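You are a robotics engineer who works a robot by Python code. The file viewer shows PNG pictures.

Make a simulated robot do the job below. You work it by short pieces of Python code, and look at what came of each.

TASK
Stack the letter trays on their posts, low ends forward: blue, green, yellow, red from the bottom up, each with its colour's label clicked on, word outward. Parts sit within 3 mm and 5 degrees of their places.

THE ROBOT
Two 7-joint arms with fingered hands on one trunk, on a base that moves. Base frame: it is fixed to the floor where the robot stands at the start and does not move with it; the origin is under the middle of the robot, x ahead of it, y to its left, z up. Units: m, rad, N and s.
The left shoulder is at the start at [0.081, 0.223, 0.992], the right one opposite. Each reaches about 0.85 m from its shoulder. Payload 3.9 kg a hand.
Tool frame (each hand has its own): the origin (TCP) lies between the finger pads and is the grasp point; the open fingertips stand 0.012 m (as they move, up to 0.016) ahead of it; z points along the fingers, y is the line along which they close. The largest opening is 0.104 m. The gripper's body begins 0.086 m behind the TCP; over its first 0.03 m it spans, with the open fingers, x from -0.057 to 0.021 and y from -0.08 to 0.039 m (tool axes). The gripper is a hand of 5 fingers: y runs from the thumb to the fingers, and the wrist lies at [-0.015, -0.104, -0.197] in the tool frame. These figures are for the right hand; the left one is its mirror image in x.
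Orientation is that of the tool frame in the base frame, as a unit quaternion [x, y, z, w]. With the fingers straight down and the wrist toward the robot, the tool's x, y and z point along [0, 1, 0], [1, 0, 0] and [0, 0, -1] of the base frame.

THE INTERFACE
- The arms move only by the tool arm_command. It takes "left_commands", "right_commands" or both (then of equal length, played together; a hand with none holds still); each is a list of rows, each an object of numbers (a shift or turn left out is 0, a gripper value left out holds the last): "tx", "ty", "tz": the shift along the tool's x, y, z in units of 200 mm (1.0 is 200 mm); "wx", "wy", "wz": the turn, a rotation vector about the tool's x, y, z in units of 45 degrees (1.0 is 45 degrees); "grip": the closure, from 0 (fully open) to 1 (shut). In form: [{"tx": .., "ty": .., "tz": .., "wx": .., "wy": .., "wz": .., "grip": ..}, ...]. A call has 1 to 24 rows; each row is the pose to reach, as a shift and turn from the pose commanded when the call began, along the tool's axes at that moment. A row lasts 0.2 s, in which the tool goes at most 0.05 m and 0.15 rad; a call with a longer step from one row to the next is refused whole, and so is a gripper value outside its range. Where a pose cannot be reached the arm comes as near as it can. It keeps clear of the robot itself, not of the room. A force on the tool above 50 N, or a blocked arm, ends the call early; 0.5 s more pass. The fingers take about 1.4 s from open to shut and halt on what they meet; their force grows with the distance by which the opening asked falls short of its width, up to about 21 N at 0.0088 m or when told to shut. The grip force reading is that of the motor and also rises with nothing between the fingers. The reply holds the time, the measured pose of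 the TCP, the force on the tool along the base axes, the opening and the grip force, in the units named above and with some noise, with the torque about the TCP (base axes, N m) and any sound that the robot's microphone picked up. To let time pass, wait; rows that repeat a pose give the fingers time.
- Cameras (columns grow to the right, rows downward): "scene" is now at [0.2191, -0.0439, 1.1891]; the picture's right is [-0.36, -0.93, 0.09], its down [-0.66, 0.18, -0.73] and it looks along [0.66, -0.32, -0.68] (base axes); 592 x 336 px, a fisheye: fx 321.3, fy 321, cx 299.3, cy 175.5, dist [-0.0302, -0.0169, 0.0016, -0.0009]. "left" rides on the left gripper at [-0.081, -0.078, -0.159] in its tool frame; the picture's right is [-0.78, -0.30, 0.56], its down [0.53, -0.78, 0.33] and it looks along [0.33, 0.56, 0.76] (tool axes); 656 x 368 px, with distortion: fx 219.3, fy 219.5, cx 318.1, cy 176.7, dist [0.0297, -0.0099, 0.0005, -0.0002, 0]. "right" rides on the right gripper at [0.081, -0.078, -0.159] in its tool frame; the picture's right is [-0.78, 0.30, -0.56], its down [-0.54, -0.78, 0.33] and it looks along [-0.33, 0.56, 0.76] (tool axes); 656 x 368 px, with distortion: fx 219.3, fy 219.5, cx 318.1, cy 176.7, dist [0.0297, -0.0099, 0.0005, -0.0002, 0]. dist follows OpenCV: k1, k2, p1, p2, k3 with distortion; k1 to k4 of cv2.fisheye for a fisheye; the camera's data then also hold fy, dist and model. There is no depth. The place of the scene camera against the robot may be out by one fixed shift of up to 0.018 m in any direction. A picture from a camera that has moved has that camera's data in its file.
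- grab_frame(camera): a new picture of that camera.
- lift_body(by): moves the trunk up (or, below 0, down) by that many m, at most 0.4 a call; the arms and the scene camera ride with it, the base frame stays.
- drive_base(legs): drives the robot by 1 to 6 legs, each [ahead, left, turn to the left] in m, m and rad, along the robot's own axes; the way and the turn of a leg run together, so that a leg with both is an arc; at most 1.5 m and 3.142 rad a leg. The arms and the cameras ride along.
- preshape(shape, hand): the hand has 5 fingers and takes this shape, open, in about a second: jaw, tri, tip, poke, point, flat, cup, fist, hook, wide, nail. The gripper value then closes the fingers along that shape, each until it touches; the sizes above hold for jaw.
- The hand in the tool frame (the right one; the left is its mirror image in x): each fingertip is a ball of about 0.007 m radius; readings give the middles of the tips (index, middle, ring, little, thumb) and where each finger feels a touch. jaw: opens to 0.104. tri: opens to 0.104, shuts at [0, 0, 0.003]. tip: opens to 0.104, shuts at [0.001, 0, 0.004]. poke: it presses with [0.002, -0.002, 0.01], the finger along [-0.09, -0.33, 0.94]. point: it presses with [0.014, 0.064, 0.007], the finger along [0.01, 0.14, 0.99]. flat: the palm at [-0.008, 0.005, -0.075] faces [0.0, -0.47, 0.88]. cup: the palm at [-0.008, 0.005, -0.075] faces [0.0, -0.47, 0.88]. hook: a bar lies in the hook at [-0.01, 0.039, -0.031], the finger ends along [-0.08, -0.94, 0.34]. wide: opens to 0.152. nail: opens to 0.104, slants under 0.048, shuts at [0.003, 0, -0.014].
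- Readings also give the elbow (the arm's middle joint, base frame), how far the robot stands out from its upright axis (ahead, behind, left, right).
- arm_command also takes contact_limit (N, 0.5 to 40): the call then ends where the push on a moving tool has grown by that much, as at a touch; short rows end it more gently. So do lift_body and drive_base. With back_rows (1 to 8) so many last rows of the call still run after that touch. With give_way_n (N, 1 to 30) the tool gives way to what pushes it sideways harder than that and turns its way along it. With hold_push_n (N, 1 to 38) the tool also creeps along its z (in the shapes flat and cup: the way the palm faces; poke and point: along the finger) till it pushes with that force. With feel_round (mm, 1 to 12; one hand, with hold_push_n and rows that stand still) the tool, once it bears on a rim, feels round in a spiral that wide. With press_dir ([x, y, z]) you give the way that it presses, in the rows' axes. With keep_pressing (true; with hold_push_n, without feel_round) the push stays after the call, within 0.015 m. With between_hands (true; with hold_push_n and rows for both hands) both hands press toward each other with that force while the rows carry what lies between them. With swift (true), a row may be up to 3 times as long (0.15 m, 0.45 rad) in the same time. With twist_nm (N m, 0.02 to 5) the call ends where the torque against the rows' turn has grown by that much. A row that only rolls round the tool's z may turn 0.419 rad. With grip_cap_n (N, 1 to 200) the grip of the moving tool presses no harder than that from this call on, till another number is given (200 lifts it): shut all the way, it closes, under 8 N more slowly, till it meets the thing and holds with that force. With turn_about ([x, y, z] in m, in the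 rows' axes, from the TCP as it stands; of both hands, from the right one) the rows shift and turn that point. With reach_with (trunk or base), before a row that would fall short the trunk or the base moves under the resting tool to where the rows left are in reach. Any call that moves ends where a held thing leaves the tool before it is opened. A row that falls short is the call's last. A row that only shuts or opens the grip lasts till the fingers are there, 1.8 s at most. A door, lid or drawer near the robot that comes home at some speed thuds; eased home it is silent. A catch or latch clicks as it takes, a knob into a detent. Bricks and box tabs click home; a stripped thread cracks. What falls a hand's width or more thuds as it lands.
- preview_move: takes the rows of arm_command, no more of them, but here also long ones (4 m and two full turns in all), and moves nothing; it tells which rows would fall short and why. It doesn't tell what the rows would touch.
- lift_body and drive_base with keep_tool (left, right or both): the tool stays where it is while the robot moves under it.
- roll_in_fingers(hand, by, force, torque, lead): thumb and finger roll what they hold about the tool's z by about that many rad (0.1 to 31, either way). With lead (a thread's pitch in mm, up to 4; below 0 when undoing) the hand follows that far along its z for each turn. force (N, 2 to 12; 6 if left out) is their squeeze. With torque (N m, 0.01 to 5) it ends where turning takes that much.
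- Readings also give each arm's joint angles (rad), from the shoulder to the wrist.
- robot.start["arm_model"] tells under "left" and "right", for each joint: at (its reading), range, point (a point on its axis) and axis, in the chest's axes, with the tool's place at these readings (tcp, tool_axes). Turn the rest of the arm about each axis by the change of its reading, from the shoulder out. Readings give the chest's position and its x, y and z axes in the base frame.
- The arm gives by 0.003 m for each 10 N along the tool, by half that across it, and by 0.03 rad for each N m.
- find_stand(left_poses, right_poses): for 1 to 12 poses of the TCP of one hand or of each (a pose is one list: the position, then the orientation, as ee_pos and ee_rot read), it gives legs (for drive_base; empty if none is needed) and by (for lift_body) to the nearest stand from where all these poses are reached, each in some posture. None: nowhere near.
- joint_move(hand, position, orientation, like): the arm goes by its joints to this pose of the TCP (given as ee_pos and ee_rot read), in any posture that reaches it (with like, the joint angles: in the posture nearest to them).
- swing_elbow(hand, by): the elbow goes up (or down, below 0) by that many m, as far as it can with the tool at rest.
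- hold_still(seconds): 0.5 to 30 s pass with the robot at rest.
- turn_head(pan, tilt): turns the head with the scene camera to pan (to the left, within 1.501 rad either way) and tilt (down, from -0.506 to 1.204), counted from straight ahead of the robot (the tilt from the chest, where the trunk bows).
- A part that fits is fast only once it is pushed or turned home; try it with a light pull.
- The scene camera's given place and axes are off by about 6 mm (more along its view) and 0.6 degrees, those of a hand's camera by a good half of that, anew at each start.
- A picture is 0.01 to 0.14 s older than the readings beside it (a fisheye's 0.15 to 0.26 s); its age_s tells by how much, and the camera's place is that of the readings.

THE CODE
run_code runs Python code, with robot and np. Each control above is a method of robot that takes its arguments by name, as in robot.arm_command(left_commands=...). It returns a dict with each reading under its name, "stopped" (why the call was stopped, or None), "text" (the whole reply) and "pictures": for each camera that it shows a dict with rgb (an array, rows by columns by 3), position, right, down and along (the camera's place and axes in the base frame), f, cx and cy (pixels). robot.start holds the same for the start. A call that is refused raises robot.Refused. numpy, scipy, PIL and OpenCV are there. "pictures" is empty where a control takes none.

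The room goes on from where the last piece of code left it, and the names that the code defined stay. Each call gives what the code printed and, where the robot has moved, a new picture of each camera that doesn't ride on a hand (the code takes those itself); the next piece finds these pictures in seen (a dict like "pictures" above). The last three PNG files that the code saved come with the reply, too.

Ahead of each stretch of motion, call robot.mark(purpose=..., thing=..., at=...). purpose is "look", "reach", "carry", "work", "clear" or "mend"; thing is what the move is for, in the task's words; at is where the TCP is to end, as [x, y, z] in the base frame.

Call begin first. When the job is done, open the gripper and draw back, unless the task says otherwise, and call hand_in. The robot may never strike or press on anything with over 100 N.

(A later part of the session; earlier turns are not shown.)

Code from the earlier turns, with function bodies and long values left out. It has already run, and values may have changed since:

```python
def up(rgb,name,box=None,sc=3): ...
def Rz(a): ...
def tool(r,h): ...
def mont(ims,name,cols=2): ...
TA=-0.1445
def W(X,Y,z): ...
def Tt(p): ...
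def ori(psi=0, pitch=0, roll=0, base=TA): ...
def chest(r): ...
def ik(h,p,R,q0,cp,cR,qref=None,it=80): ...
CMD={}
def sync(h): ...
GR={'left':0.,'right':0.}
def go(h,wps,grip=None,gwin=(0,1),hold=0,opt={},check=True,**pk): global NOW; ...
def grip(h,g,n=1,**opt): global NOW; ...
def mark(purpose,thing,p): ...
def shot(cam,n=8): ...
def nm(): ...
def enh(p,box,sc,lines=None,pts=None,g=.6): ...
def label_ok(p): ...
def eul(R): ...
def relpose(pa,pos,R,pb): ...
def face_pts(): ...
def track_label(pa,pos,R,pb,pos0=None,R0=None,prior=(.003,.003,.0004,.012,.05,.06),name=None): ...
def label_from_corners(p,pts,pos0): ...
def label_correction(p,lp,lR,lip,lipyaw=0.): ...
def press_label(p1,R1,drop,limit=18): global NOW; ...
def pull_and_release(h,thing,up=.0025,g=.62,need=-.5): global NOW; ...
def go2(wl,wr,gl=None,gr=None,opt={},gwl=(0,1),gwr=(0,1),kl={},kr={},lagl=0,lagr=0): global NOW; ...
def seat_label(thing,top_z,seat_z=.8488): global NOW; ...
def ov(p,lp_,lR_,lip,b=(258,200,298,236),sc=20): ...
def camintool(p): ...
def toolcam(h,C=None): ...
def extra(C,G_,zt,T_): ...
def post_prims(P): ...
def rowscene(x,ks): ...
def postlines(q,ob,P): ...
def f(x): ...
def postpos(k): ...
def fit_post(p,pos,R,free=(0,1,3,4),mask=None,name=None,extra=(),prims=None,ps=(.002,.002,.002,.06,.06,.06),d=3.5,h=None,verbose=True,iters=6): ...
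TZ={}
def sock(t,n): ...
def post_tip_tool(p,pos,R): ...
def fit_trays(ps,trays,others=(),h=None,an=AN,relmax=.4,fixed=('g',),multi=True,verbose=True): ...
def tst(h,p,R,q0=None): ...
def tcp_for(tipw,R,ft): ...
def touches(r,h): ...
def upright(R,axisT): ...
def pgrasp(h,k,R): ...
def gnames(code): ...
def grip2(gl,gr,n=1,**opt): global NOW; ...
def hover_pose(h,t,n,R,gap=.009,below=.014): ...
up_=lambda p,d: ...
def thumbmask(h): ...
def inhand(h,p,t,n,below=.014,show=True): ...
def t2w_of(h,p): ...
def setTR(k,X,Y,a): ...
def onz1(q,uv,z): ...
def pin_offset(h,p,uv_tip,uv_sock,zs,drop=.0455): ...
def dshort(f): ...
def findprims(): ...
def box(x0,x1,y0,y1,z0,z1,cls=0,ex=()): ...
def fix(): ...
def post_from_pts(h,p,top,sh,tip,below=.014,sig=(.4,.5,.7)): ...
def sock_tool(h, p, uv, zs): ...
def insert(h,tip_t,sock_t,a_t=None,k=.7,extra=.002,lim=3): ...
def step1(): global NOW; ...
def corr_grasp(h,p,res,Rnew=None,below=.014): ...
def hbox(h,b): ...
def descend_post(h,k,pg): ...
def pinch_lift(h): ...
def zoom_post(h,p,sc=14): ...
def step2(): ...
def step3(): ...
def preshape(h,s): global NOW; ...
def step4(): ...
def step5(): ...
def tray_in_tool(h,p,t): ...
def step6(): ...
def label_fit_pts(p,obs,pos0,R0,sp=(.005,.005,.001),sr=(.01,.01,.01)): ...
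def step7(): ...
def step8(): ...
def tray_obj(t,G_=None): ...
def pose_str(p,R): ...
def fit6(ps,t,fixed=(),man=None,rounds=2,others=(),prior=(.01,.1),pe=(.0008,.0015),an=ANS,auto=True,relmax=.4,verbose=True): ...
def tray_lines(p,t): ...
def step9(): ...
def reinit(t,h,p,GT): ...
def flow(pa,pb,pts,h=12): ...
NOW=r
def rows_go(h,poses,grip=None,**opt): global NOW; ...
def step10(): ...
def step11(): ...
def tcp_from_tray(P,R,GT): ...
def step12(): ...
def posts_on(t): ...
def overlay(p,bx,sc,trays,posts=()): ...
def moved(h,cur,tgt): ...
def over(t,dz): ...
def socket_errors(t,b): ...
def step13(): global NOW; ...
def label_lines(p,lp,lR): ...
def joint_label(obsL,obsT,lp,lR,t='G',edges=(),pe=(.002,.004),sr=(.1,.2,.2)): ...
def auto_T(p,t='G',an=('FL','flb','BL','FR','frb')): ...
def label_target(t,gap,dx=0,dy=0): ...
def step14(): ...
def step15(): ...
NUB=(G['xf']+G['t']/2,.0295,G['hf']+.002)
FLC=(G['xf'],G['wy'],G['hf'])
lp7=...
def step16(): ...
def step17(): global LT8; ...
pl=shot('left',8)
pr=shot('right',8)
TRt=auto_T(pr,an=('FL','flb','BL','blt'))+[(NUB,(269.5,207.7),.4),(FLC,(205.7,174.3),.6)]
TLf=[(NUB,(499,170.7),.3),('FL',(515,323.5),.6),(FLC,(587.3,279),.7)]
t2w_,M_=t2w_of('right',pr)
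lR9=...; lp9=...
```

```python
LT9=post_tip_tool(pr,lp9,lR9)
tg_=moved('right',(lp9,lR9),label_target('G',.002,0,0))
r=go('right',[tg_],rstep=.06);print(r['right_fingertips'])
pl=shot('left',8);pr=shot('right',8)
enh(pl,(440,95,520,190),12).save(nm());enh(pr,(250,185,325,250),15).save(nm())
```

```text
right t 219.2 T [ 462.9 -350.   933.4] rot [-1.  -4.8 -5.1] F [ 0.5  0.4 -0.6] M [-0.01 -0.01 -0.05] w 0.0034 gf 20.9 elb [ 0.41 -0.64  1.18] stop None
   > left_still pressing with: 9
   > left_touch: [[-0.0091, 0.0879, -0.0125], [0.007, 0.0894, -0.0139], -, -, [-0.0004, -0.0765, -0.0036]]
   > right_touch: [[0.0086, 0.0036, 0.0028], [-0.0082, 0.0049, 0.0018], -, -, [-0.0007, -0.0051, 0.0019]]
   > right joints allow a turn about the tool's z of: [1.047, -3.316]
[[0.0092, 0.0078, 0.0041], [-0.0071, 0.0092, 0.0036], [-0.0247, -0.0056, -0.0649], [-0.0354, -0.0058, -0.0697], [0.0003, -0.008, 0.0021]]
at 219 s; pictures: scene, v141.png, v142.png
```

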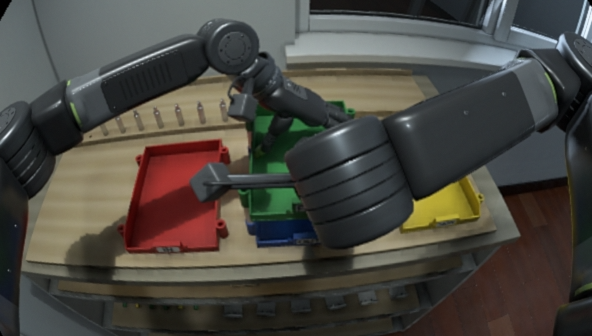

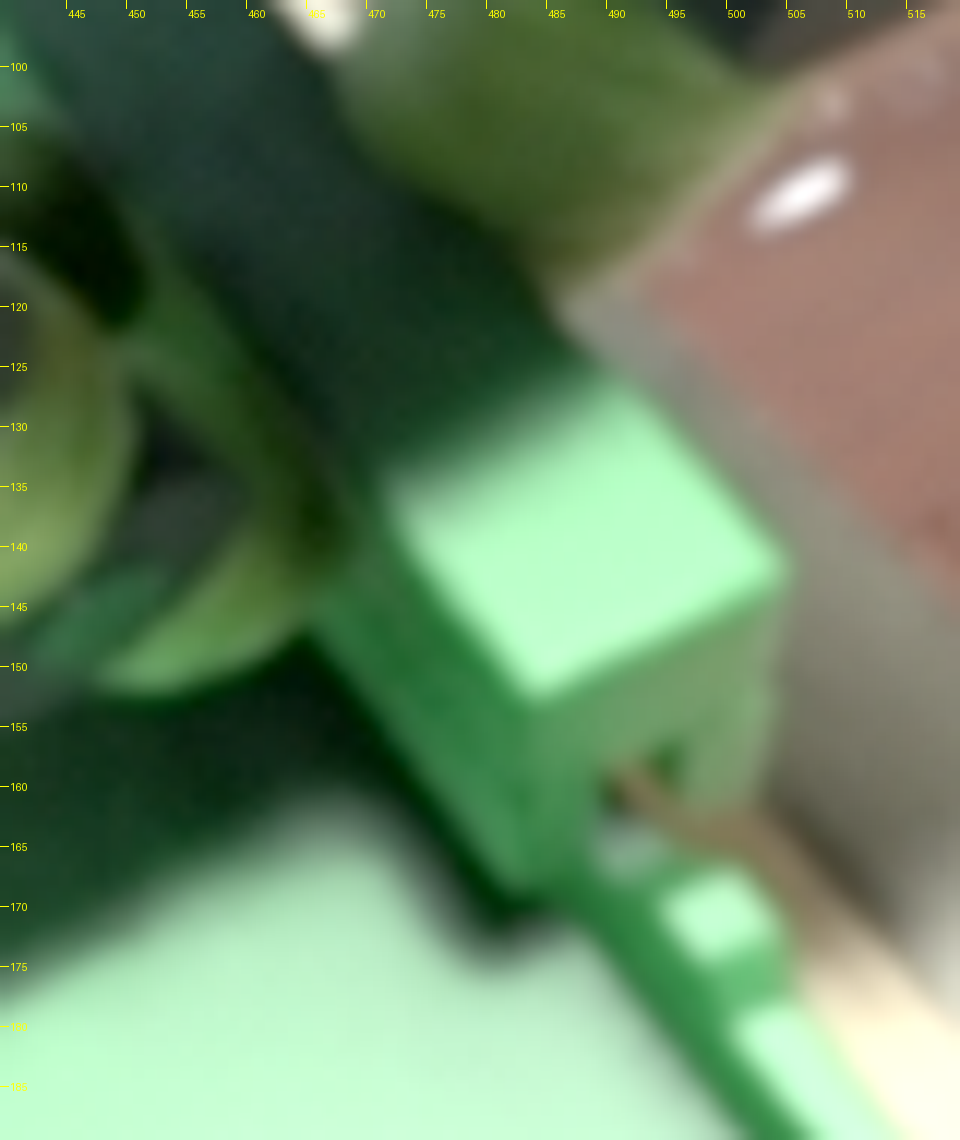

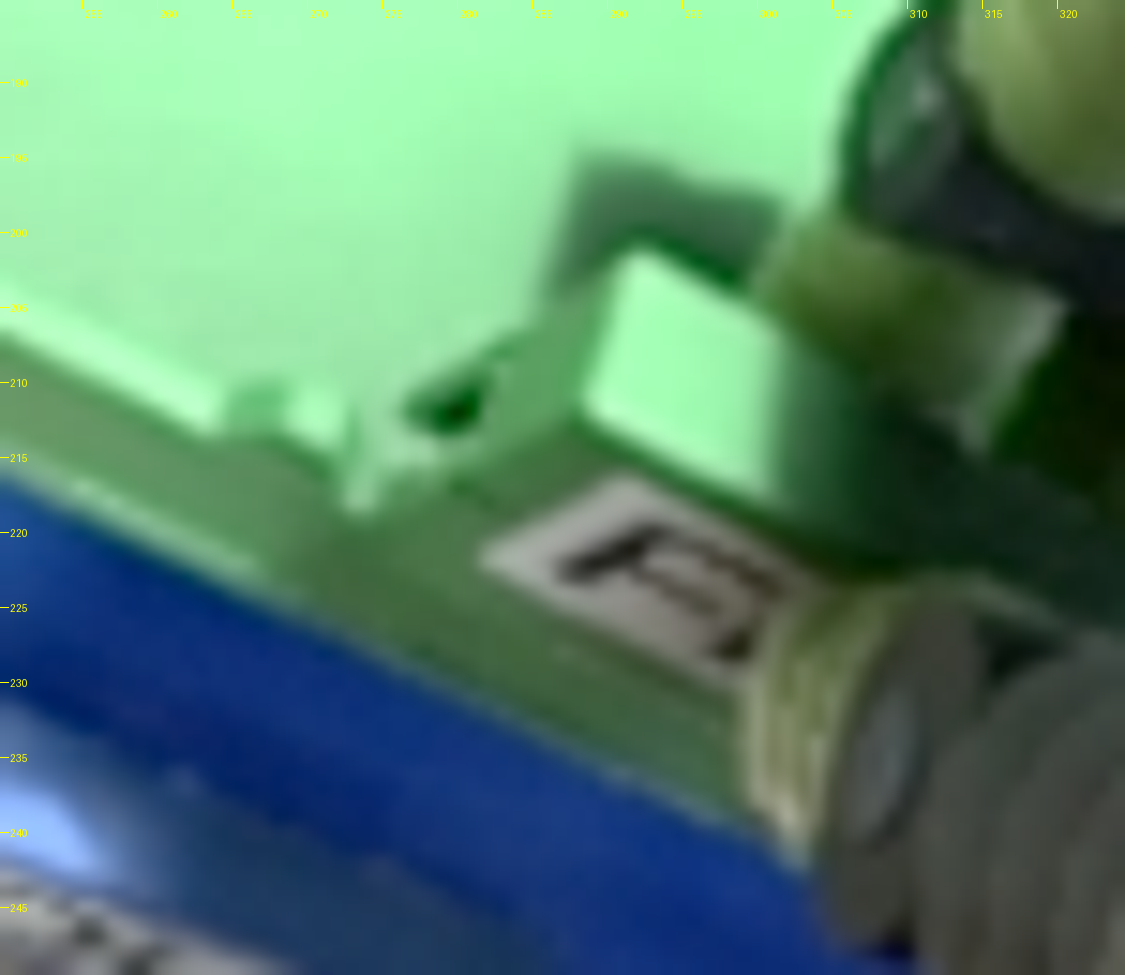

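```python
TRt=auto_T(pr,an=('FL','flb','BL','blt'))+[(NUB,(270.7,212.2),.4)]
t2w_,M_=t2w_of('right',pr)
lp10,lR10=joint_label([(pl,dict(bl=(484,153),fl=(505.3,141.7),blb=(482.5,169),flb=(502,161.7)),[('fl','fr',(490,125)),('bl','br',(473,139)),('bl','br',(454,114)),('blb','brb',(466,148.3))]),(pr,dict(bl=(291.5,200.3),fl=(288.2,211.8),flb=(273,220)),[('bl','br',(302,206)),('fl','fr',(301,219.5))])],[TLf,TRt],t2w_(LT9[0]),M_@LT9[1],sr=(.02,.05,.05))
```

```text
pos [ 462.1 -350.7  936.6] rpy [ 0.23 -0.8  -2.18] sd [0.2 0.2 0.5] [0.5 0.4 0.4] res [-0.9 -1.1  1.   1.   0.2  0.9 -1.6 -0.5  1.3 -0.1 -1.5  1.3 -0.9  1.   0.7 -0.7  1.2 -0.4  0.6 -0.4 -0.2 -1.3 -0.4 -1.4  0.2  1.3 -0.5 -0.7 -0.8 -0.6  1.8
 -2.1  0.4 -1.8  3.   0.8 -1.  -1.3 -2.2  2.6  0.1  1.5  0.2  1.3 -0.1 -0.5 -0.3 -0.2 -0.2  0.2 -0.3  0.1]
mouth ends - lip (tray axes) [array([ 0.9, 25.2,  1.7]), array([  0.7, -24.8,   1.5])] [array([ 1.2, -0.9, -0.4, -5.2, -1.6, -5.6]), array([ 0.2,  3. ,  0.4,  5.3, -0.4, -1.9])]
at 219 s; pictures: none, as the robot has not moved
```

```python
def step18():
    pc,Rc=CMD['right'];p1=pc+W(-.0007,0,0);z0=tool(NOW,'right')[0][2]
    mark('work','green label, click on',up_(p1,-.016))
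    r=rows_go('right',[(up_(p1,-z),Rc) for z in np.arange(.001,.0131,.002)],contact_limit=6)
    d=z0-tool(NOW,'right')[0][2];print('went',d)
    if d<.0055: print('not entered');return
    pc,Rc=CMD['right']
    r=rows_go('right',[(up_(pc,-z),Rc) for z in np.arange(.002,.0162-d+.0125,.002)],contact_limit=24)
    print('went',z0-tool(NOW,'right')[0][2],r['text'][-500:],r['left_wrist_force'])
step18()
pl=shot('left',8);pr=shot('right',8)
mont([enh(pl,(440,105,520,200),8),enh(pr,(250,185,335,255),10)],nm(),2)
```

```text
right t 221.2 T [ 462.3 -349.7  918.7] rot [-1.  -4.8 -5.1] F [ 0.1 -1.3  1.9] M [ 0.01 -0.04 -0.01] w 0.0028 gf 20.3 elb [ 0.41 -0.64  1.17] stop None
   > left_still pressing with: 9
   > left_touch: [[-0.0102, 0.0883, -0.015], [0.0076, 0.0892, -0.016], -, -, [0.0011, -0.0754, -0.0039]]
   > right_touch: [[0.0083, 0.0041, 0.0036], [-0.005, 0.0046, 0.0029], -, -, [0.0, -0.0048, 0.002]]
   > right joints allow a turn about the tool's z of: [1.047, -3.316]
went 0.014700000000000046
right t 222.9 T [ 462.1 -349.8  916.9] rot [-0.6 -5.1 -5.1] F [-2.9 -3.7 20.8] M [ 0.03 -0.01  0.  ] w 0.0047 gf 20.9 elb [ 0.41 -0.64  1.17] stop None
   > left_still pressing with: 9
   > left_touch: [[-0.0083, 0.0877, -0.0137], [0.0082, 0.0899, -0.0152], -, -, [0.0, -0.075, -0.0038]]
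   > right_touch: [[0.0083, 0.0037, 0.0033], [-0.0086, 0.0049, 0.0029], -, -, [-0.0007, -0.0057, 0.0022]]
   > right joints allow a turn about the tool's z of: [1.047, -3.142]
   > heard: snap
went 0.01649999999999996 .0057, 0.0022]]
right_joint angles: [1.874, 0.475, -1.78, 2.374, 0.951, -1.672, 2.0]
right_elbow: [0.3148, -0.6932, 1.1683]
right joints allow a turn about the tool's z of: [1.047, -3.142]
trunk travel left (down, up): [-0.227, 0.165]
robot x, y, heading: [0.0382, -0.2938, -0.143]
stands out: [0.566, 0.404, 0.36, 0.423]
chest position: [0.0335, -0.2939, 1.1125]
chest axes: [[0.9851, -0.1429, -0.0953], [0.1436, 0.9896, 0.0004], [0.0943, -0.014, 0.9954]]
head pan, tilt: [-0.101, 0.759]
heard: snap [-0.2, 0.4, 9.2]
at 223 s; pictures: scene, v143.png
```

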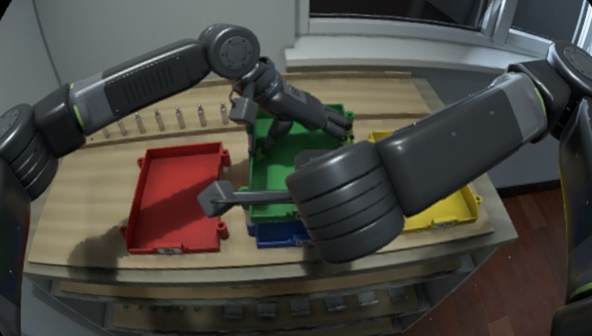

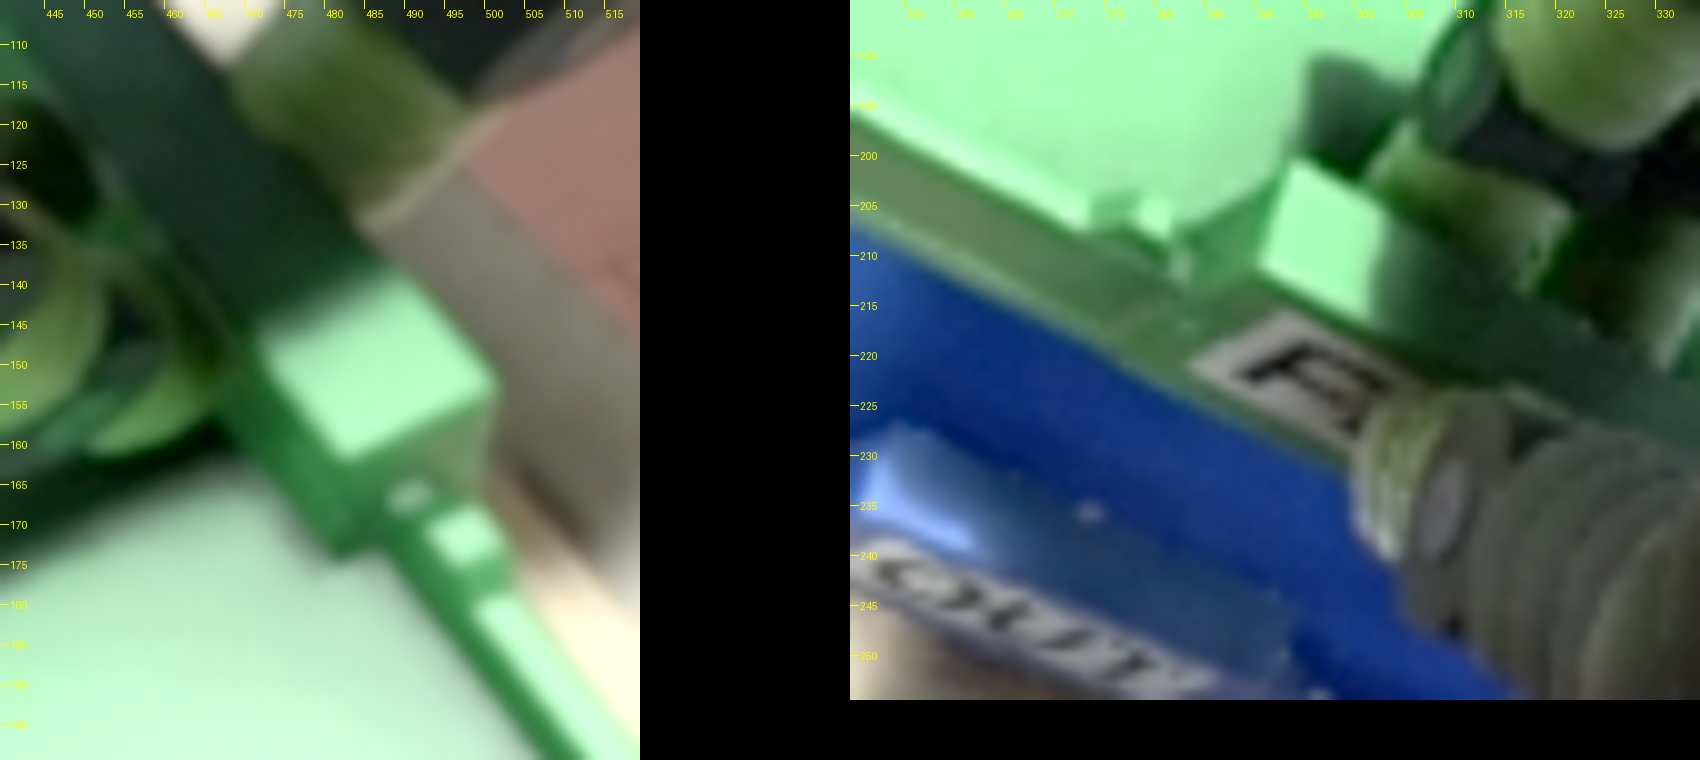

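```python
ok_=pull_and_release('right','green label',up=.002,g=.70)
print(ok_,NOW['left_wrist_force'],NOW['left_wrist_torque'])
```

```text
right t 224.3 T [ 463.8 -350.3  919.6] rot [-0.6 -4.6 -5. ] F [ 0.4  1.7 -1. ] M [-0.01 -0.01  0.02] w 0.0043 gf 21.4 elb [ 0.41 -0.64  1.17] stop None
   > left_mean force: [-0.67, -0.34, 9.19]
   > left_still pressing with: 9
   > left_touch: [[-0.0104, 0.088, -0.0151], [0.0068, 0.0901, -0.0164], -, -, [0.0006, -0.0755, -0.0037]]
   > right_mean force: [0.11, 1.07, -0.26]
   > right_touch: [[0.0075, 0.0041, 0.0031], [-0.0095, 0.0051, 0.0024], -, -, [0.0006, -0.0051, 0.0021]]
   > right joints allow a turn about the tool's z of: [1.047, -3.316]
PULL FREED IT?
False [-0.7, -0.3, 9.1] [-0.03, 0.08, 0.46]
at 224 s; pictures: scene
```

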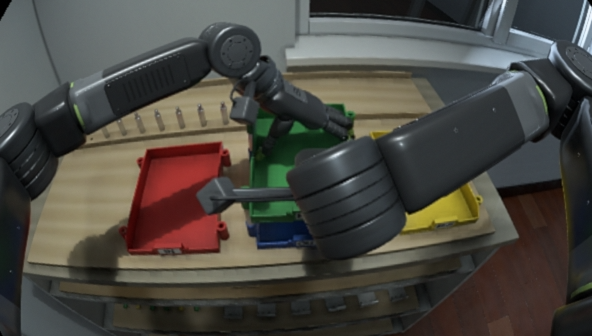

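```python
pc_,Rc_=CMD['right'];pl0=shot('left',6)
r=rows_go('right',[(up_(pc_,z),Rc_) for z in(.0015,.0025,.0025,.0025)])
print(r['left_wrist_force'])
pl=shot('left',6)
mont([enh(pl0,(450,125,520,200),8),enh(pl,(450,125,520,200),8)],nm(),2)
```

```text
right t 225.6 T [ 461.9 -349.9  920.9] rot [-0.6 -4.6 -5.1] F [ 1.   1.3 -5.9] M [0.06 0.01 0.01] w 0.004 gf 20.7 elb [ 0.41 -0.64  1.17] stop None
   > left_mean force: [-0.4, -0.67, 9.24]
   > left_still pressing with: 9
   > left_touch: [[-0.0104, 0.0878, -0.0162], [0.0081, 0.09, -0.0161], -, -, [0.0023, -0.075, -0.0032]]
   > right_mean force: [0.56, 1.51, -5.42]
   > right_touch: [[0.0083, 0.0056, 0.0031], [-0.0088, 0.0054, 0.0043], -, -, [0.0003, -0.004, 0.0012]]
   > right joints allow a turn about the tool's z of: [1.047, -3.316]
[-1.2, 0.4, 8.8]
at 226 s; pictures: scene, v144.png
```

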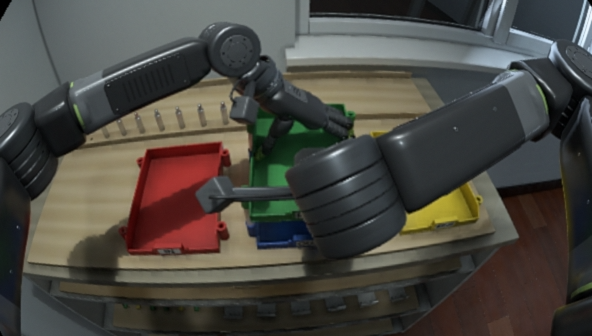

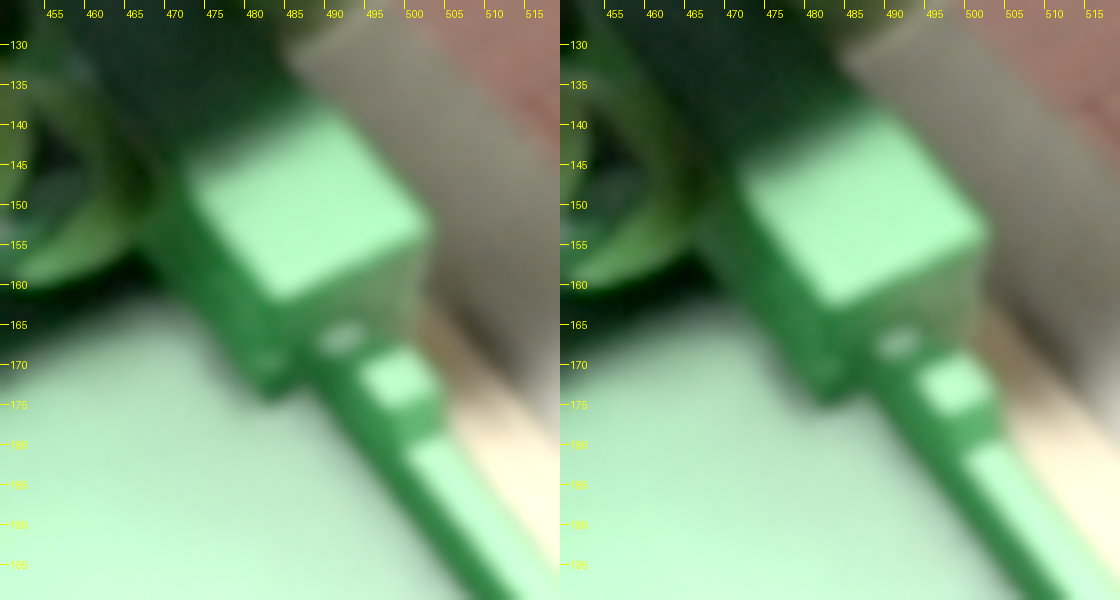

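```python
def step19():
    pc,Rc=CMD['right']
    mark('clear','green label',up_(pc,.05))
    rows_go('right',[(up_(pc,-.0025),Rc)]*2,grip=[1,.7])
    pc,Rc=CMD['right']
    go('right',[(up_(pc,.04),Rc),(W(.50,-.52,.99),ori(20))])
    sync('left');pc,Rc=CMD['left'];y=Rc@np.array([0,1.,0]);y[2]=0
    mark('clear','green tray',up_(pc,.08))
    poses=[(pc+y*s+np.array([0,0,z]),Rc) for s,z in((.0025,.0005),(.005,.0015),(.0075,.003),(.0075,.005),(.0075,.009),(.0075,.02),(.0075,.045),(.0075,.075))]
    r=rows_go('left',poses,grip=[.045,.09,.135,.2,.28,.35,.35,.35])
step19()
pl=shot('left',6);pr=shot('right',8);ps=shot('scene',6)
fit6([pl,pr,ps],'G',fixed=('r2','y2'),others=posts_on('B')+[tray_obj('B')])
fit6([pr,ps],'B',fixed=('r2','y2'),others=posts_on('B')+[tray_obj('G')])
socket_errors('G','B')
up(pr['rgb'],nm(),sc=2)
```

```text
right t 227.3 T [ 462.6 -350.   919.6] rot [-0.6 -4.6 -5.1] F [ 1.  -0.5 -0.3] M [0.02 0.02 0.03] w 0.0313 gf 0.1 elb [ 0.41 -0.64  1.17] stop None
   > left_still pressing with: 9
   > left_touch: [[-0.01, 0.0882, -0.0151], [0.0081, 0.09, -0.017], -, -, [0.0019, -0.0745, -0.0035]]
   > right joints allow a turn about the tool's z of: [1.047, -3.316]
right t 229.4 T [ 501.2 -524.1  991.3] rot [ 0.1 -0.2 20.2] F [-0.5  0.1 -0.3] M [-0.03 -0.02 -0.02] w 0.0318 gf 0.1 elb [ 0.23 -0.81  1.15] stop None
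   > left_still pressing with: 9
   > left_touch: [[-0.0098, 0.0874, -0.0156], [0.0079, 0.0888, -0.018], -, -, [0.002, -0.0757, -0.0036]]
   > right joints allow a turn about the tool's z of: [2.618, -3.491]
left t 231.2 T [ 583.4 -356.8  909.2] rot [  4.    1.2 -88.1] F [ 0.4 -0.4 -0.3] M [-0.01 -0.04  0.01] w 0.1074 gf 20.6 elb [0.44 0.   1.1 ] stop stopped in row 7 (left hand): the held thing left the tool; the commanded pose is now the measured one
   > left joints allow a turn about the tool's z of: [1.222, -2.967]
   > stopped in row 7 (left hand): the held thing left the tool; the commanded pose is now the measured one
G pos [ 577.7 -356.5  894.9] rpy [ 0.19 -0.08 -2.05] sd [0.2 0.2 0.4] [0.16 0.19 0.08] rms 1.25
  left ['G:FR', 'G:flb', 'G:frb', 'y2:BR', 'y2:FR'] [ 1.4 -1.6  1.3 -0.1 -0.4 -1.2]
  right ['G:BL', 'G:BR', 'G:FL', 'G:FR', 'G:brt', 'G:flb', 'G:frb', 'r2:frb', 'y2:FL', 'y2:FR', 'y2:flb', 'y2:frb'] [ 0.8  0.2 -0.2  1.  -1.4  0.5]
  scene ['G:BL', 'G:BR', 'G:FL', 'G:FR', 'G:brt', 'G:flb', 'G:frb', 'r2:BL', 'r2:BR', 'r2:FL', 'r2:FR', 'r2:blt', 'r2:brt', 'r2:frb', 'y2:BL', 'y2:BR', 'y2:FL', 'y2:FR', 'y2:blt', 'y2:flb', 'y2:frb'] [-0.2 -0.1  0.2 -0.3  0.3  0. ]
B pos [ 577.7 -356.5  817.5] rpy [ 0.26 -1.21 -1.99] sd [0.5 0.5 1.3] [0.51 0.7  0.2 ] rms 0.70
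  right ['B:BR', 'B:FR', 'B:flb', 'r2:frb', 'y2:FL', 'y2:FR', 'y2:flb', 'y2:frb'] [ 0.6  0.2 -0.2  1.3 -0.9  0. ]
  scene ['B:FL', 'B:flb', 'B:frb', 'r2:BL', 'r2:BR', 'r2:FL', 'r2:FR', 'r2:blt', 'r2:brt', 'r2:frb', 'y2:BL', 'y2:BR', 'y2:FL', 'y2:FR', 'y2:blt', 'y2:flb', 'y2:frb'] [ 0.1 -0.   0.4 -0.3  0.   0.3]
BL [ 0.8  0.1 -2.9] BR [ 0.6  0.1 -2.6] FL [0.8 0.2 0.5] FR [0.6 0.2 0.7]
at 232 s; pictures: scene, v145.png
```

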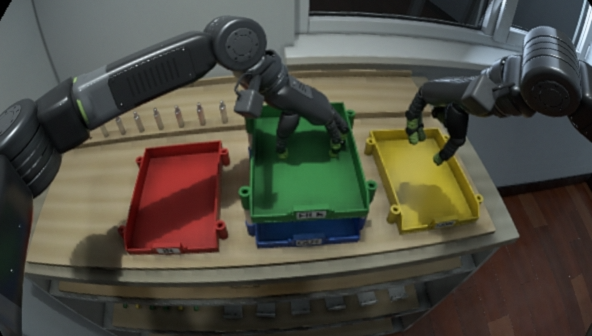

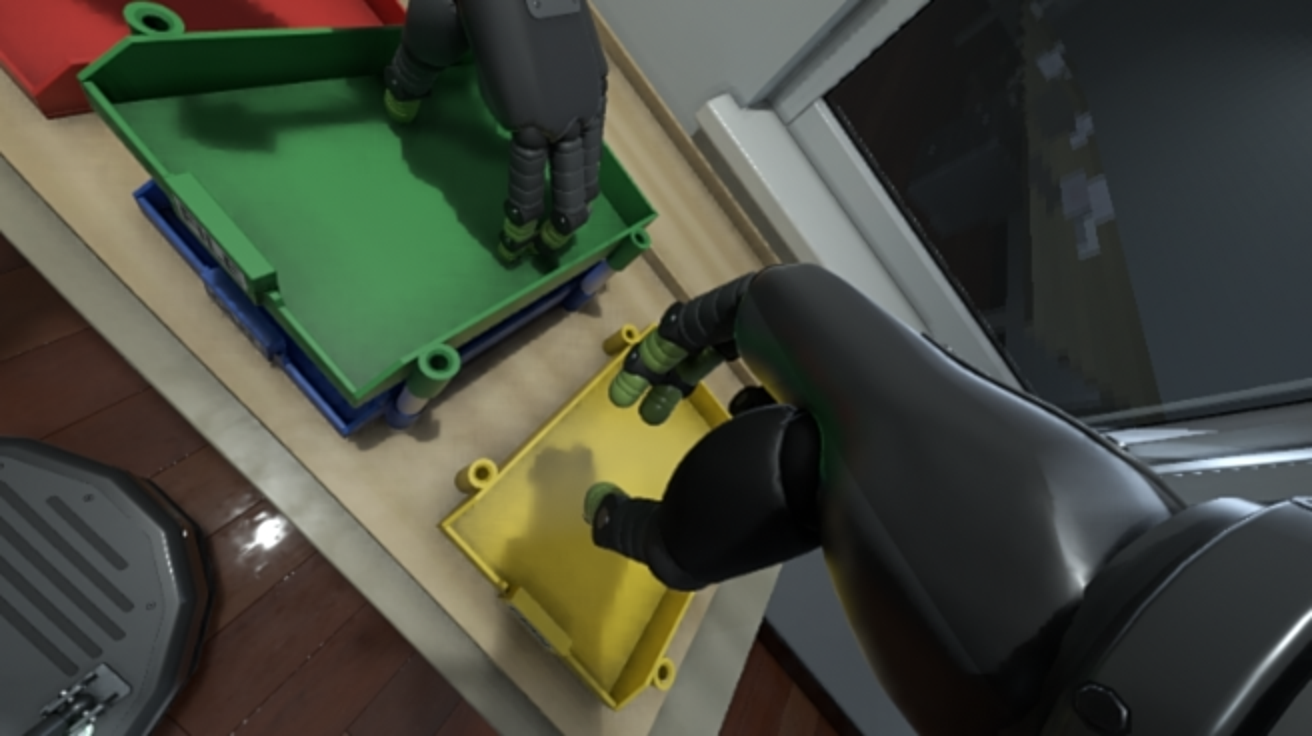

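```python
setTR('G2',577.7,-356.5,-2.05);TZ['G2']=.894;setTR('B2',577.7,-356.5,-2.0)
def reach(h,p,R,dz=0,dY=0,q0=None):
    cp,cR=chest(NOW);cp=cp+W(0,dY,dz)
    q0=q0 if q0 is not None else {'left':[1.6,.6,-1.35,1.5,1.2,-1.2,.5],'right':[1.574,.761,-1.374,1.674,1.161,-1.157,.609]}[h]
    q,e,m,el=ik(h,p,R,q0,cp,cR);return 'e%.3f m%.2f elbow%.2f %s'%(e,m,q[3],Tt(el).round(2))
for k in(10,9,8,7):
    for psi in(20,35,50): print('R post',k,psi,reach('right',pgrasp('right',k,ori(psi)),ori(psi)))
for lv,z in((2,.894+.0331+.035),(3,.974+.0331+.058)):
    for n_,XY in(('BR',(.66,-.451)),('FR',(.49,-.445)),('BL',(.666,-.268)),('FL',(.496,-.262))):
        for psi in(-30,-50,-70): print('L lev',lv,n_,psi,reach('left',W(*XY,z),ori(psi)))
print('yellow L',reach('left',W(.58,-.515,.83),ori(-90)),'| R',reach('right',W(.58,-.682,.83),ori(90)))
print('red L',reach('left',W(.58,-.035,.83),ori(-90)),'| R',reach('right',W(.58,-.2,.83),ori(90)))
for z in(1.01,1.09):
    for dz in(0,.08): print('stack',z,dz,'L',reach('left',W(.58,-.273,z),ori(-90),dz),'| R',reach('right',W(.58,-.44,z),ori(90),dz))
```

```text
R post 10 20 e0.000 m0.39 elbow0.69 [ 0.44 -0.48  1.07]
R post 10 35 e0.000 m0.38 elbow0.59 [ 0.44 -0.48  1.06]
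R post 10 50 e0.000 m0.23 elbow0.26 [ 0.44 -0.44  1.07]
R post 9 20 e0.000 m0.17 elbow0.40 [ 0.43 -0.41  1.07]
R post 9 35 e0.000 m0.08 elbow0.13 [ 0.42 -0.39  1.08]
R post 9 50 e0.016 m0.00 elbow0.03 [ 0.42 -0.38  1.09]
R post 8 20 e0.062 m0.00 elbow0.03 [ 0.41 -0.36  1.08]
R post 8 35 e0.036 m0.00 elbow0.03 [ 0.41 -0.36  1.08]
R post 8 50 e0.037 m0.00 elbow0.03 [ 0.41 -0.36  1.08]
R post 7 20 e0.124 m0.00 elbow0.03 [ 0.41 -0.36  1.07]
R post 7 35 e0.097 m0.00 elbow0.03 [ 0.41 -0.36  1.07]
R post 7 50 e0.081 m0.00 elbow0.03 [ 0.41 -0.36  1.07]
L lev 2 BR -30 e0.000 m0.29 elbow1.05 [ 0.44 -0.12  1.11]
L lev 2 BR -50 e0.000 m0.31 elbow0.98 [ 0.44 -0.11  1.11]
L lev 2 BR -70 e0.000 m0.25 elbow0.79 [ 0.44 -0.13  1.1 ]
L lev 2 FR -30 e0.000 m0.40 elbow1.76 [ 0.44 -0.08  1.11]
L lev 2 FR -50 e0.000 m0.47 elbow1.75 [ 0.45 -0.06  1.1 ]
L lev 2 FR -70 e0.000 m0.51 elbow1.67 [ 0.44 -0.05  1.09]
L lev 2 BL -30 e0.000 m0.79 elbow1.49 [0.43 0.05 1.1 ]
L lev 2 BL -50 e0.000 m0.81 elbow1.39 [0.42 0.05 1.09]
L lev 2 BL -70 e0.000 m0.74 elbow1.22 [0.43 0.03 1.08]
L lev 2 FL -30 e0.000 m0.34 elbow2.17 [0.4 0.1 1.1]
L lev 2 FL -50 e0.000 m0.40 elbow2.11 [0.39 0.12 1.09]
L lev 2 FL -70 e0.000 m0.51 elbow2.00 [0.39 0.12 1.08]
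L lev 3 BR -30 e0.000 m0.23 elbow0.91 [ 0.43 -0.14  1.18]
L lev 3 BR -50 e0.000 m0.24 elbow0.83 [ 0.43 -0.13  1.16]
L lev 3 BR -70 e0.000 m0.17 elbow0.59 [ 0.43 -0.15  1.16]
L lev 3 FR -30 e0.000 m0.38 elbow1.65 [ 0.43 -0.09  1.19]
L lev 3 FR -50 e0.000 m0.45 elbow1.64 [ 0.44 -0.07  1.17]
L lev 3 FR -70 e0.000 m0.46 elbow1.56 [ 0.44 -0.06  1.15]
L lev 3 BL -30 e0.000 m0.64 elbow1.38 [0.43 0.03 1.16]
L lev 3 BL -50 e0.000 m0.67 elbow1.28 [0.43 0.03 1.14]
L lev 3 BL -70 e0.000 m0.57 elbow1.09 [0.44 0.01 1.13]
L lev 3 FL -30 e0.000 m0.46 elbow2.05 [0.4  0.09 1.17]
L lev 3 FL -50 e0.000 m0.52 elbow2.00 [0.4  0.11 1.15]
L lev 3 FL -70 e0.000 m0.62 elbow1.89 [0.4  0.1  1.13]
yellow L e0.000 m0.14 elbow0.79 [ 0.42 -0.16  1.02] | R e0.000 m0.43 elbow1.10 [ 0.29 -0.77  1.03]
red L e0.000 m0.64 elbow1.43 [0.31 0.18 1.01] | R e0.000 m0.60 elbow1.30 [ 0.43 -0.55  1.  ]
stack 1.01 0 L e0.000 m0.55 elbow1.44 [0.43 0.05 1.08] | R e0.000 m0.44 elbow1.49 [ 0.38 -0.71  1.08]
stack 1.01 0.08 L e0.000 m0.68 elbow1.49 [0.42 0.06 1.12] | R e0.000 m0.58 elbow1.54 [ 0.36 -0.72  1.12]
stack 1.09 0 L e0.000 m0.42 elbow1.32 [0.43 0.03 1.13] | R e0.000 m0.30 elbow1.38 [ 0.39 -0.69  1.12]
stack 1.09 0.08 L e0.000 m0.55 elbow1.44 [0.43 0.05 1.16] | R e0.000 m0.44 elbow1.49 [ 0.38 -0.71  1.16]
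at 232 s; pictures: none, as the robot has not moved
```

```python
def step20():
    sync('left');GR['left']=.35
    hR=pgrasp('right',10,ori(20))+np.array([0,0,.04]);hL=pgrasp('left',3,ori(0))+np.array([0,0,.055])
    mark('reach','next two posts in the rack',hR)
    preshape('right','tip')
    pL,RL=CMD['left']
    wl=[(np.r_[pL[:2],.97],RL),(W(.70,-.08,.975),ori(-35)),(up_(hL,.02)+W(-.005,-.015,0),ori(-3)),(hL,ori(0))]
    wr=[(W(.66,-.43,.99),ori(20)),(np.r_[hR[:2],.975],ori(20)),(hR,ori(20))]
    go2(wl,wr,gr=.70,gwr=(0,.6),lagr=3)
    preshape('left','tip')
step20()
pr=shot('right',8);pl=shot('left',8)
resR=fit_post(pr,postpos(10),np.eye(3),name=nm());resL=fit_post(pl,postpos(3),np.eye(3),name=nm())
pgR,ptR=corr_grasp('right',pr,resR);pgL,ptL=corr_grasp('left',pl,resL);print(ptR*1000,ptL*1000)
```

```text
right t 232.5 T [ 501.2 -524.1  991.1] rot [ 0.  -0.3 20. ] F [-0.1 -0.2 -0.4] M [ 0.02 -0.02  0.  ] w 0.0996 gf 0.0 elb [ 0.23 -0.81  1.15] stop None
   > left_touch: [-, [0.0062, 0.059, 0.0121], -, -, -]
[[-0.0002, 0.0546, 0.0044], [-0.0094, -0.0027, -0.0446], [-0.0245, -0.0073, -0.0555], [-0.0356, -0.008, -0.0622], [-0.0003, -0.0598, 0.0015]]
left t 237.6 T [780.6 109.7 916.1] rot [-0.3 -0.   0. ] F [ 1.2 -0.8  0.1] M [ 0.01 -0.01  0.03] w 0.0959 gf 0.1 elb [0.37 0.15 1.12] stop None
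   > left joints allow a turn about the tool's z of: [0.524, -1.222]
   > right joints allow a turn about the tool's z of: [0.698, -0.524]
right t 237.6 T [ 779.3 -256.   905.6] rot [ 0.  -0.3 20. ] F [-0.  -0.4 -0.4] M [ 0.01 -0.03 -0.02] w 0.0293 gf 0.0 elb [ 0.44 -0.49  1.11] stop None
   > left joints allow a turn about the tool's z of: [0.524, -1.222]
   > right joints allow a turn about the tool's z of: [0.698, -0.524]
left t 238.5 T [780.6 109.8 916.2] rot [-0.3 -0.2  0. ] F [-0.6  0.  -0.3] M [-0.    0.02  0.01] w 0.0939 gf 0.0 elb [0.37 0.15 1.12] stop None
[[-0.0003, 0.0542, 0.0029], [0.0085, -0.0031, -0.0455], [0.0247, -0.0073, -0.0509], [0.0367, -0.0092, -0.0556], [0.0002, -0.0594, 0.0016]]
post shoulder [ 779.3 -253.7  874. ] tip [ 775.9 -252.7  814.6] lean [ 3.3 -1. ] sd [0.2 0.2 8.6 9.7]
post shoulder [777.9 106.7 874. ] tip [780.2 104.2 814.6] lean [-2.3  2.5] sd [ 0.3  0.3 13.8 15.7]
[ 2.1828  0.2322 46.0773] [-2.5596 -1.3792 55.1134]
at 241 s; pictures: scene, v146.png, v147.png
```

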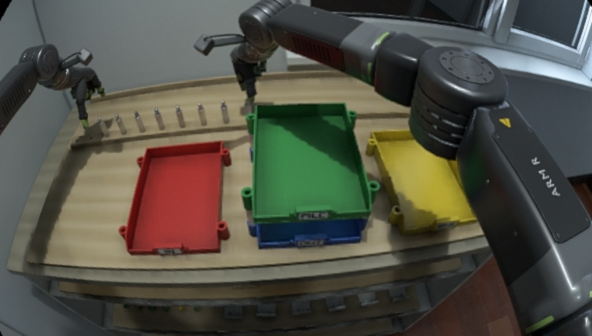

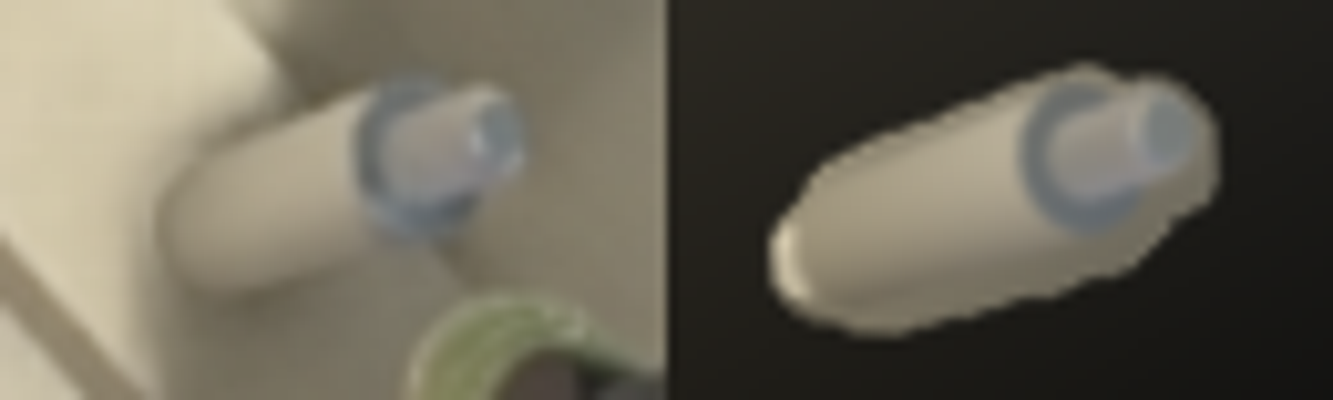

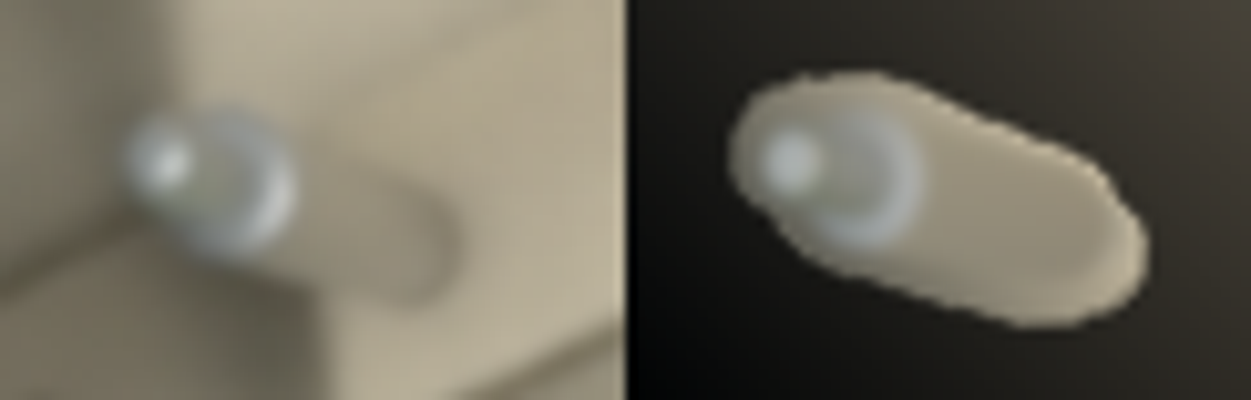

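```python
def down_both(kl,kr,pgL,pgR):
    global pr,pl
    RL=CMD['left'][1];RR=CMD['right'][1]
    mark('reach','two posts in the rack',pgR)
    r=go2([(up_(pgL,.035),RL),(pgL,RL)],[(up_(pgR,.03),RR),(pgR,RR)],gl=.70,gwl=(0,.6),kl=dict(step=.012),kr=dict(step=.01))
    pr=shot('right',8);pl=shot('left',8)
    a=corr_grasp('right',pr,fit_post(pr,postpos(kr),np.eye(3)));b=corr_grasp('left',pl,fit_post(pl,postpos(kl),np.eye(3)))
    print('R',a[1]*1000,'L',b[1]*1000)
    mont([enh(pr,(270,190,350,260),7),enh(pl,(286,190,366,260),7)],nm(),2)
    return a,b
a_,b_=down_both(3,10,pgL,pgR)
```

```text
left t 242.6 T [779.8 106.7 864.5] rot [-0.3 -0.2  0. ] F [ 0.   0.6 -0.4] M [-0.04 -0.01 -0.01] w 0.03 gf 0.0 elb [0.37 0.15 1.1 ] stop None
   > left joints allow a turn about the tool's z of: [0.524, -1.222]
   > right joints allow a turn about the tool's z of: [0.698, -0.349]
right t 242.6 T [ 780.4 -255.   862.7] rot [-0.1 -0.3 20. ] F [ 0.5 -0.  -1.2] M [0.01 0.01 0.03] w 0.0293 gf 0.1 elb [ 0.44 -0.49  1.09] stop None
   > left joints allow a turn about the tool's z of: [0.524, -1.222]
   > right joints allow a turn about the tool's z of: [0.698, -0.349]
post shoulder [ 778.1 -253.8  874. ] tip [ 781.4 -255.2  814.6] lean [-3.2  1.3] sd [ 0.2  0.1  8.2 10.1]
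post shoulder [778.3 108.5 874. ] tip [776.2 108.5 814.5] lean [2. 0.] sd [ 0.3  0.3 13.7 13.3]
R [ 0.4945 -1.3306  1.9398] L [ 1.456  -0.8451  5.4427]
at 243 s; pictures: scene, v148.png
```

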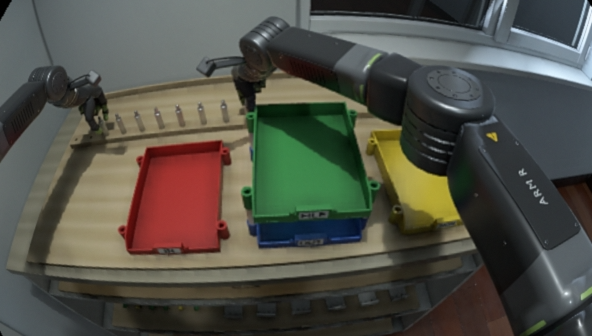

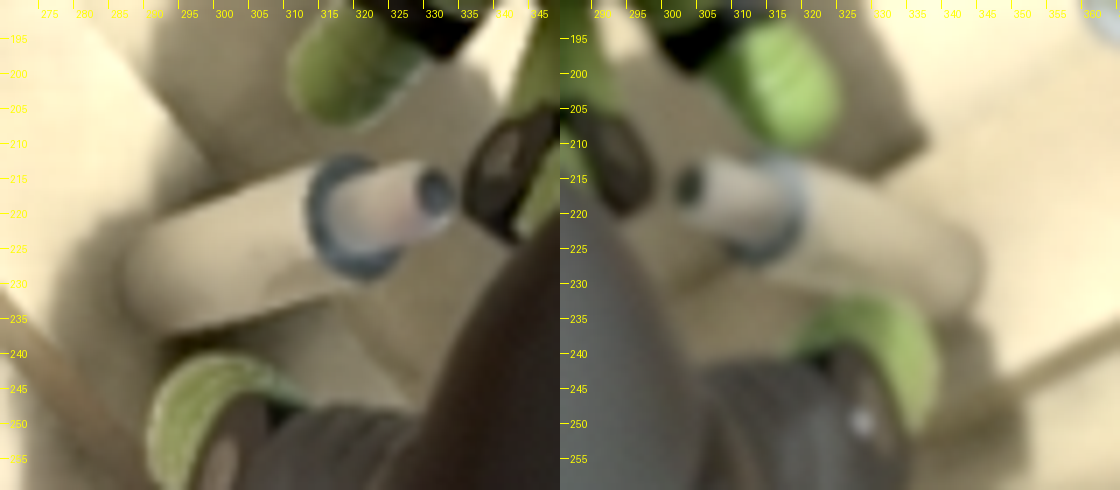

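```python
def pinch_lift2():
    r=grip2(1.,1.,grip_cap_n=7)
    for h in('left','right'):
        t=[x for x in r.get(h+'_touch',[]) if x is not None];assert len(t)==2 and abs(t[0][0]+t[1][0])<.005,(h,t)
    pL,RL=CMD['left'];pR,RR=CMD['right']
    r=go2([(up_(pL,.022),RL)],[(up_(pR,.022),RR)],kl=dict(step=.008),kr=dict(step=.008))
    for h in('left','right'):
        t=[x for x in r.get(h+'_touch',[]) if x is not None];assert len(t)==2
    return pL,RL,pR,RR
def step21():
    RLs,RRs=ori(-30),ori(20)
    hL=hover_pose('left','G2','FL',RLs);hR=hover_pose('right','G2','BR',RRs)
    mark('carry','posts to the green tray',hR)
    pL,RL,pR,RR=pinch_lift2()
    wl=[(up_(pL,.055),RL),(W(.72,.08,.945),ori(-3)),(W(.56,-.14,1.0),ori(-24)),(up_(hL,.016),RLs),(hL,RLs)]
    wr=[(np.r_[pR[:2],.99],RR),(up_(hR,.018),RRs),(hR,RRs)]
    go2(wl,wr)
step21()
pr=shot('right',8);pl=shot('left',8)
mont([enh(pr,(266,203,342,250),14),enh(pl,(294,203,370,250),14)],nm(),1)
```

```text
left w 0.0081 gf 7.2 touch [[0.0003, 0.0045, 0.0046], None, None, None, [0.001, -0.0078, 0.0029]] F [0.31, -0.23, 0.02] None
right w 0.0102 gf 6.9 touch [[0.0005, 0.0073, 0.0043], None, None, None, [-0.0001, -0.0068, 0.0021]] F [0.03, 0.21, 0.15] None
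left t 245.7 T [778.8 108.3 887. ] rot [-0.3 -0.2  0. ] F [-0.2  0.3 -1. ] M [-0.    0.02 -0.01] w 0.0073 gf 7.3 elb [0.37 0.14 1.1 ] stop None
   > left_touch: [[0.0006, 0.005, 0.0043], -, -, -, [0.001, -0.0077, 0.0033]]
   > right_touch: [[0.001, 0.0076, 0.0042], -, -, -, [0.0005, -0.0073, 0.0035]]
   > left joints allow a turn about the tool's z of: [0.524, -1.222]
   > right joints allow a turn about the tool's z of: [0.698, -0.524]
right t 245.7 T [ 779.1 -253.5  886.8] rot [ 0.  -0.3 20. ] F [ 0.7  0.1 -0.1] M [-0.02  0.01  0.  ] w 0.0097 gf 7.2 elb [ 0.44 -0.49  1.1 ] stop None
   > left_touch: [[0.0006, 0.005, 0.0043], -, -, -, [0.001, -0.0077, 0.0033]]
   > right_touch: [[0.001, 0.0076, 0.0042], -, -, -, [0.0005, -0.0073, 0.0035]]
   > left joints allow a turn about the tool's z of: [0.524, -1.222]
   > right joints allow a turn about the tool's z of: [0.698, -0.524]
left t 250.1 T [ 496.7 -258.9  984.1] rot [ -0.2  -0.1 -30. ] F [-0.  -0.4 -0.9] M [-0.    0.01  0.01] w 0.0072 gf 6.9 elb [0.38 0.11 1.18] stop None
   > left_touch: [[0.0006, 0.0048, 0.0038], -, -, -, [0.0013, -0.008, 0.0039]]
   > right_touch: [[0.0012, 0.0069, 0.0051], -, -, -, [0.0014, -0.0057, 0.003]]
   > left joints allow a turn about the tool's z of: [3.665, -2.618]
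   > right joints allow a turn about the tool's z of: [2.618, -1.92]
right t 250.1 T [ 660.7 -454.6  985.5] rot [ 0.  -0.3 20. ] F [-0.2 -0.5 -0.6] M [ 0.03 -0.01  0.02] w 0.0093 gf 6.9 elb [ 0.36 -0.72  1.16] stop None
   > left_touch: [[0.0006, 0.0048, 0.0038], -, -, -, [0.0013, -0.008, 0.0039]]
   > right_touch: [[0.0012, 0.0069, 0.0051], -, -, -, [0.0014, -0.0057, 0.003]]
   > left joints allow a turn about the tool's z of: [3.665, -2.618]
   > right joints allow a turn about the tool's z of: [2.618, -1.92]
at 250 s; pictures: scene, v149.png
```

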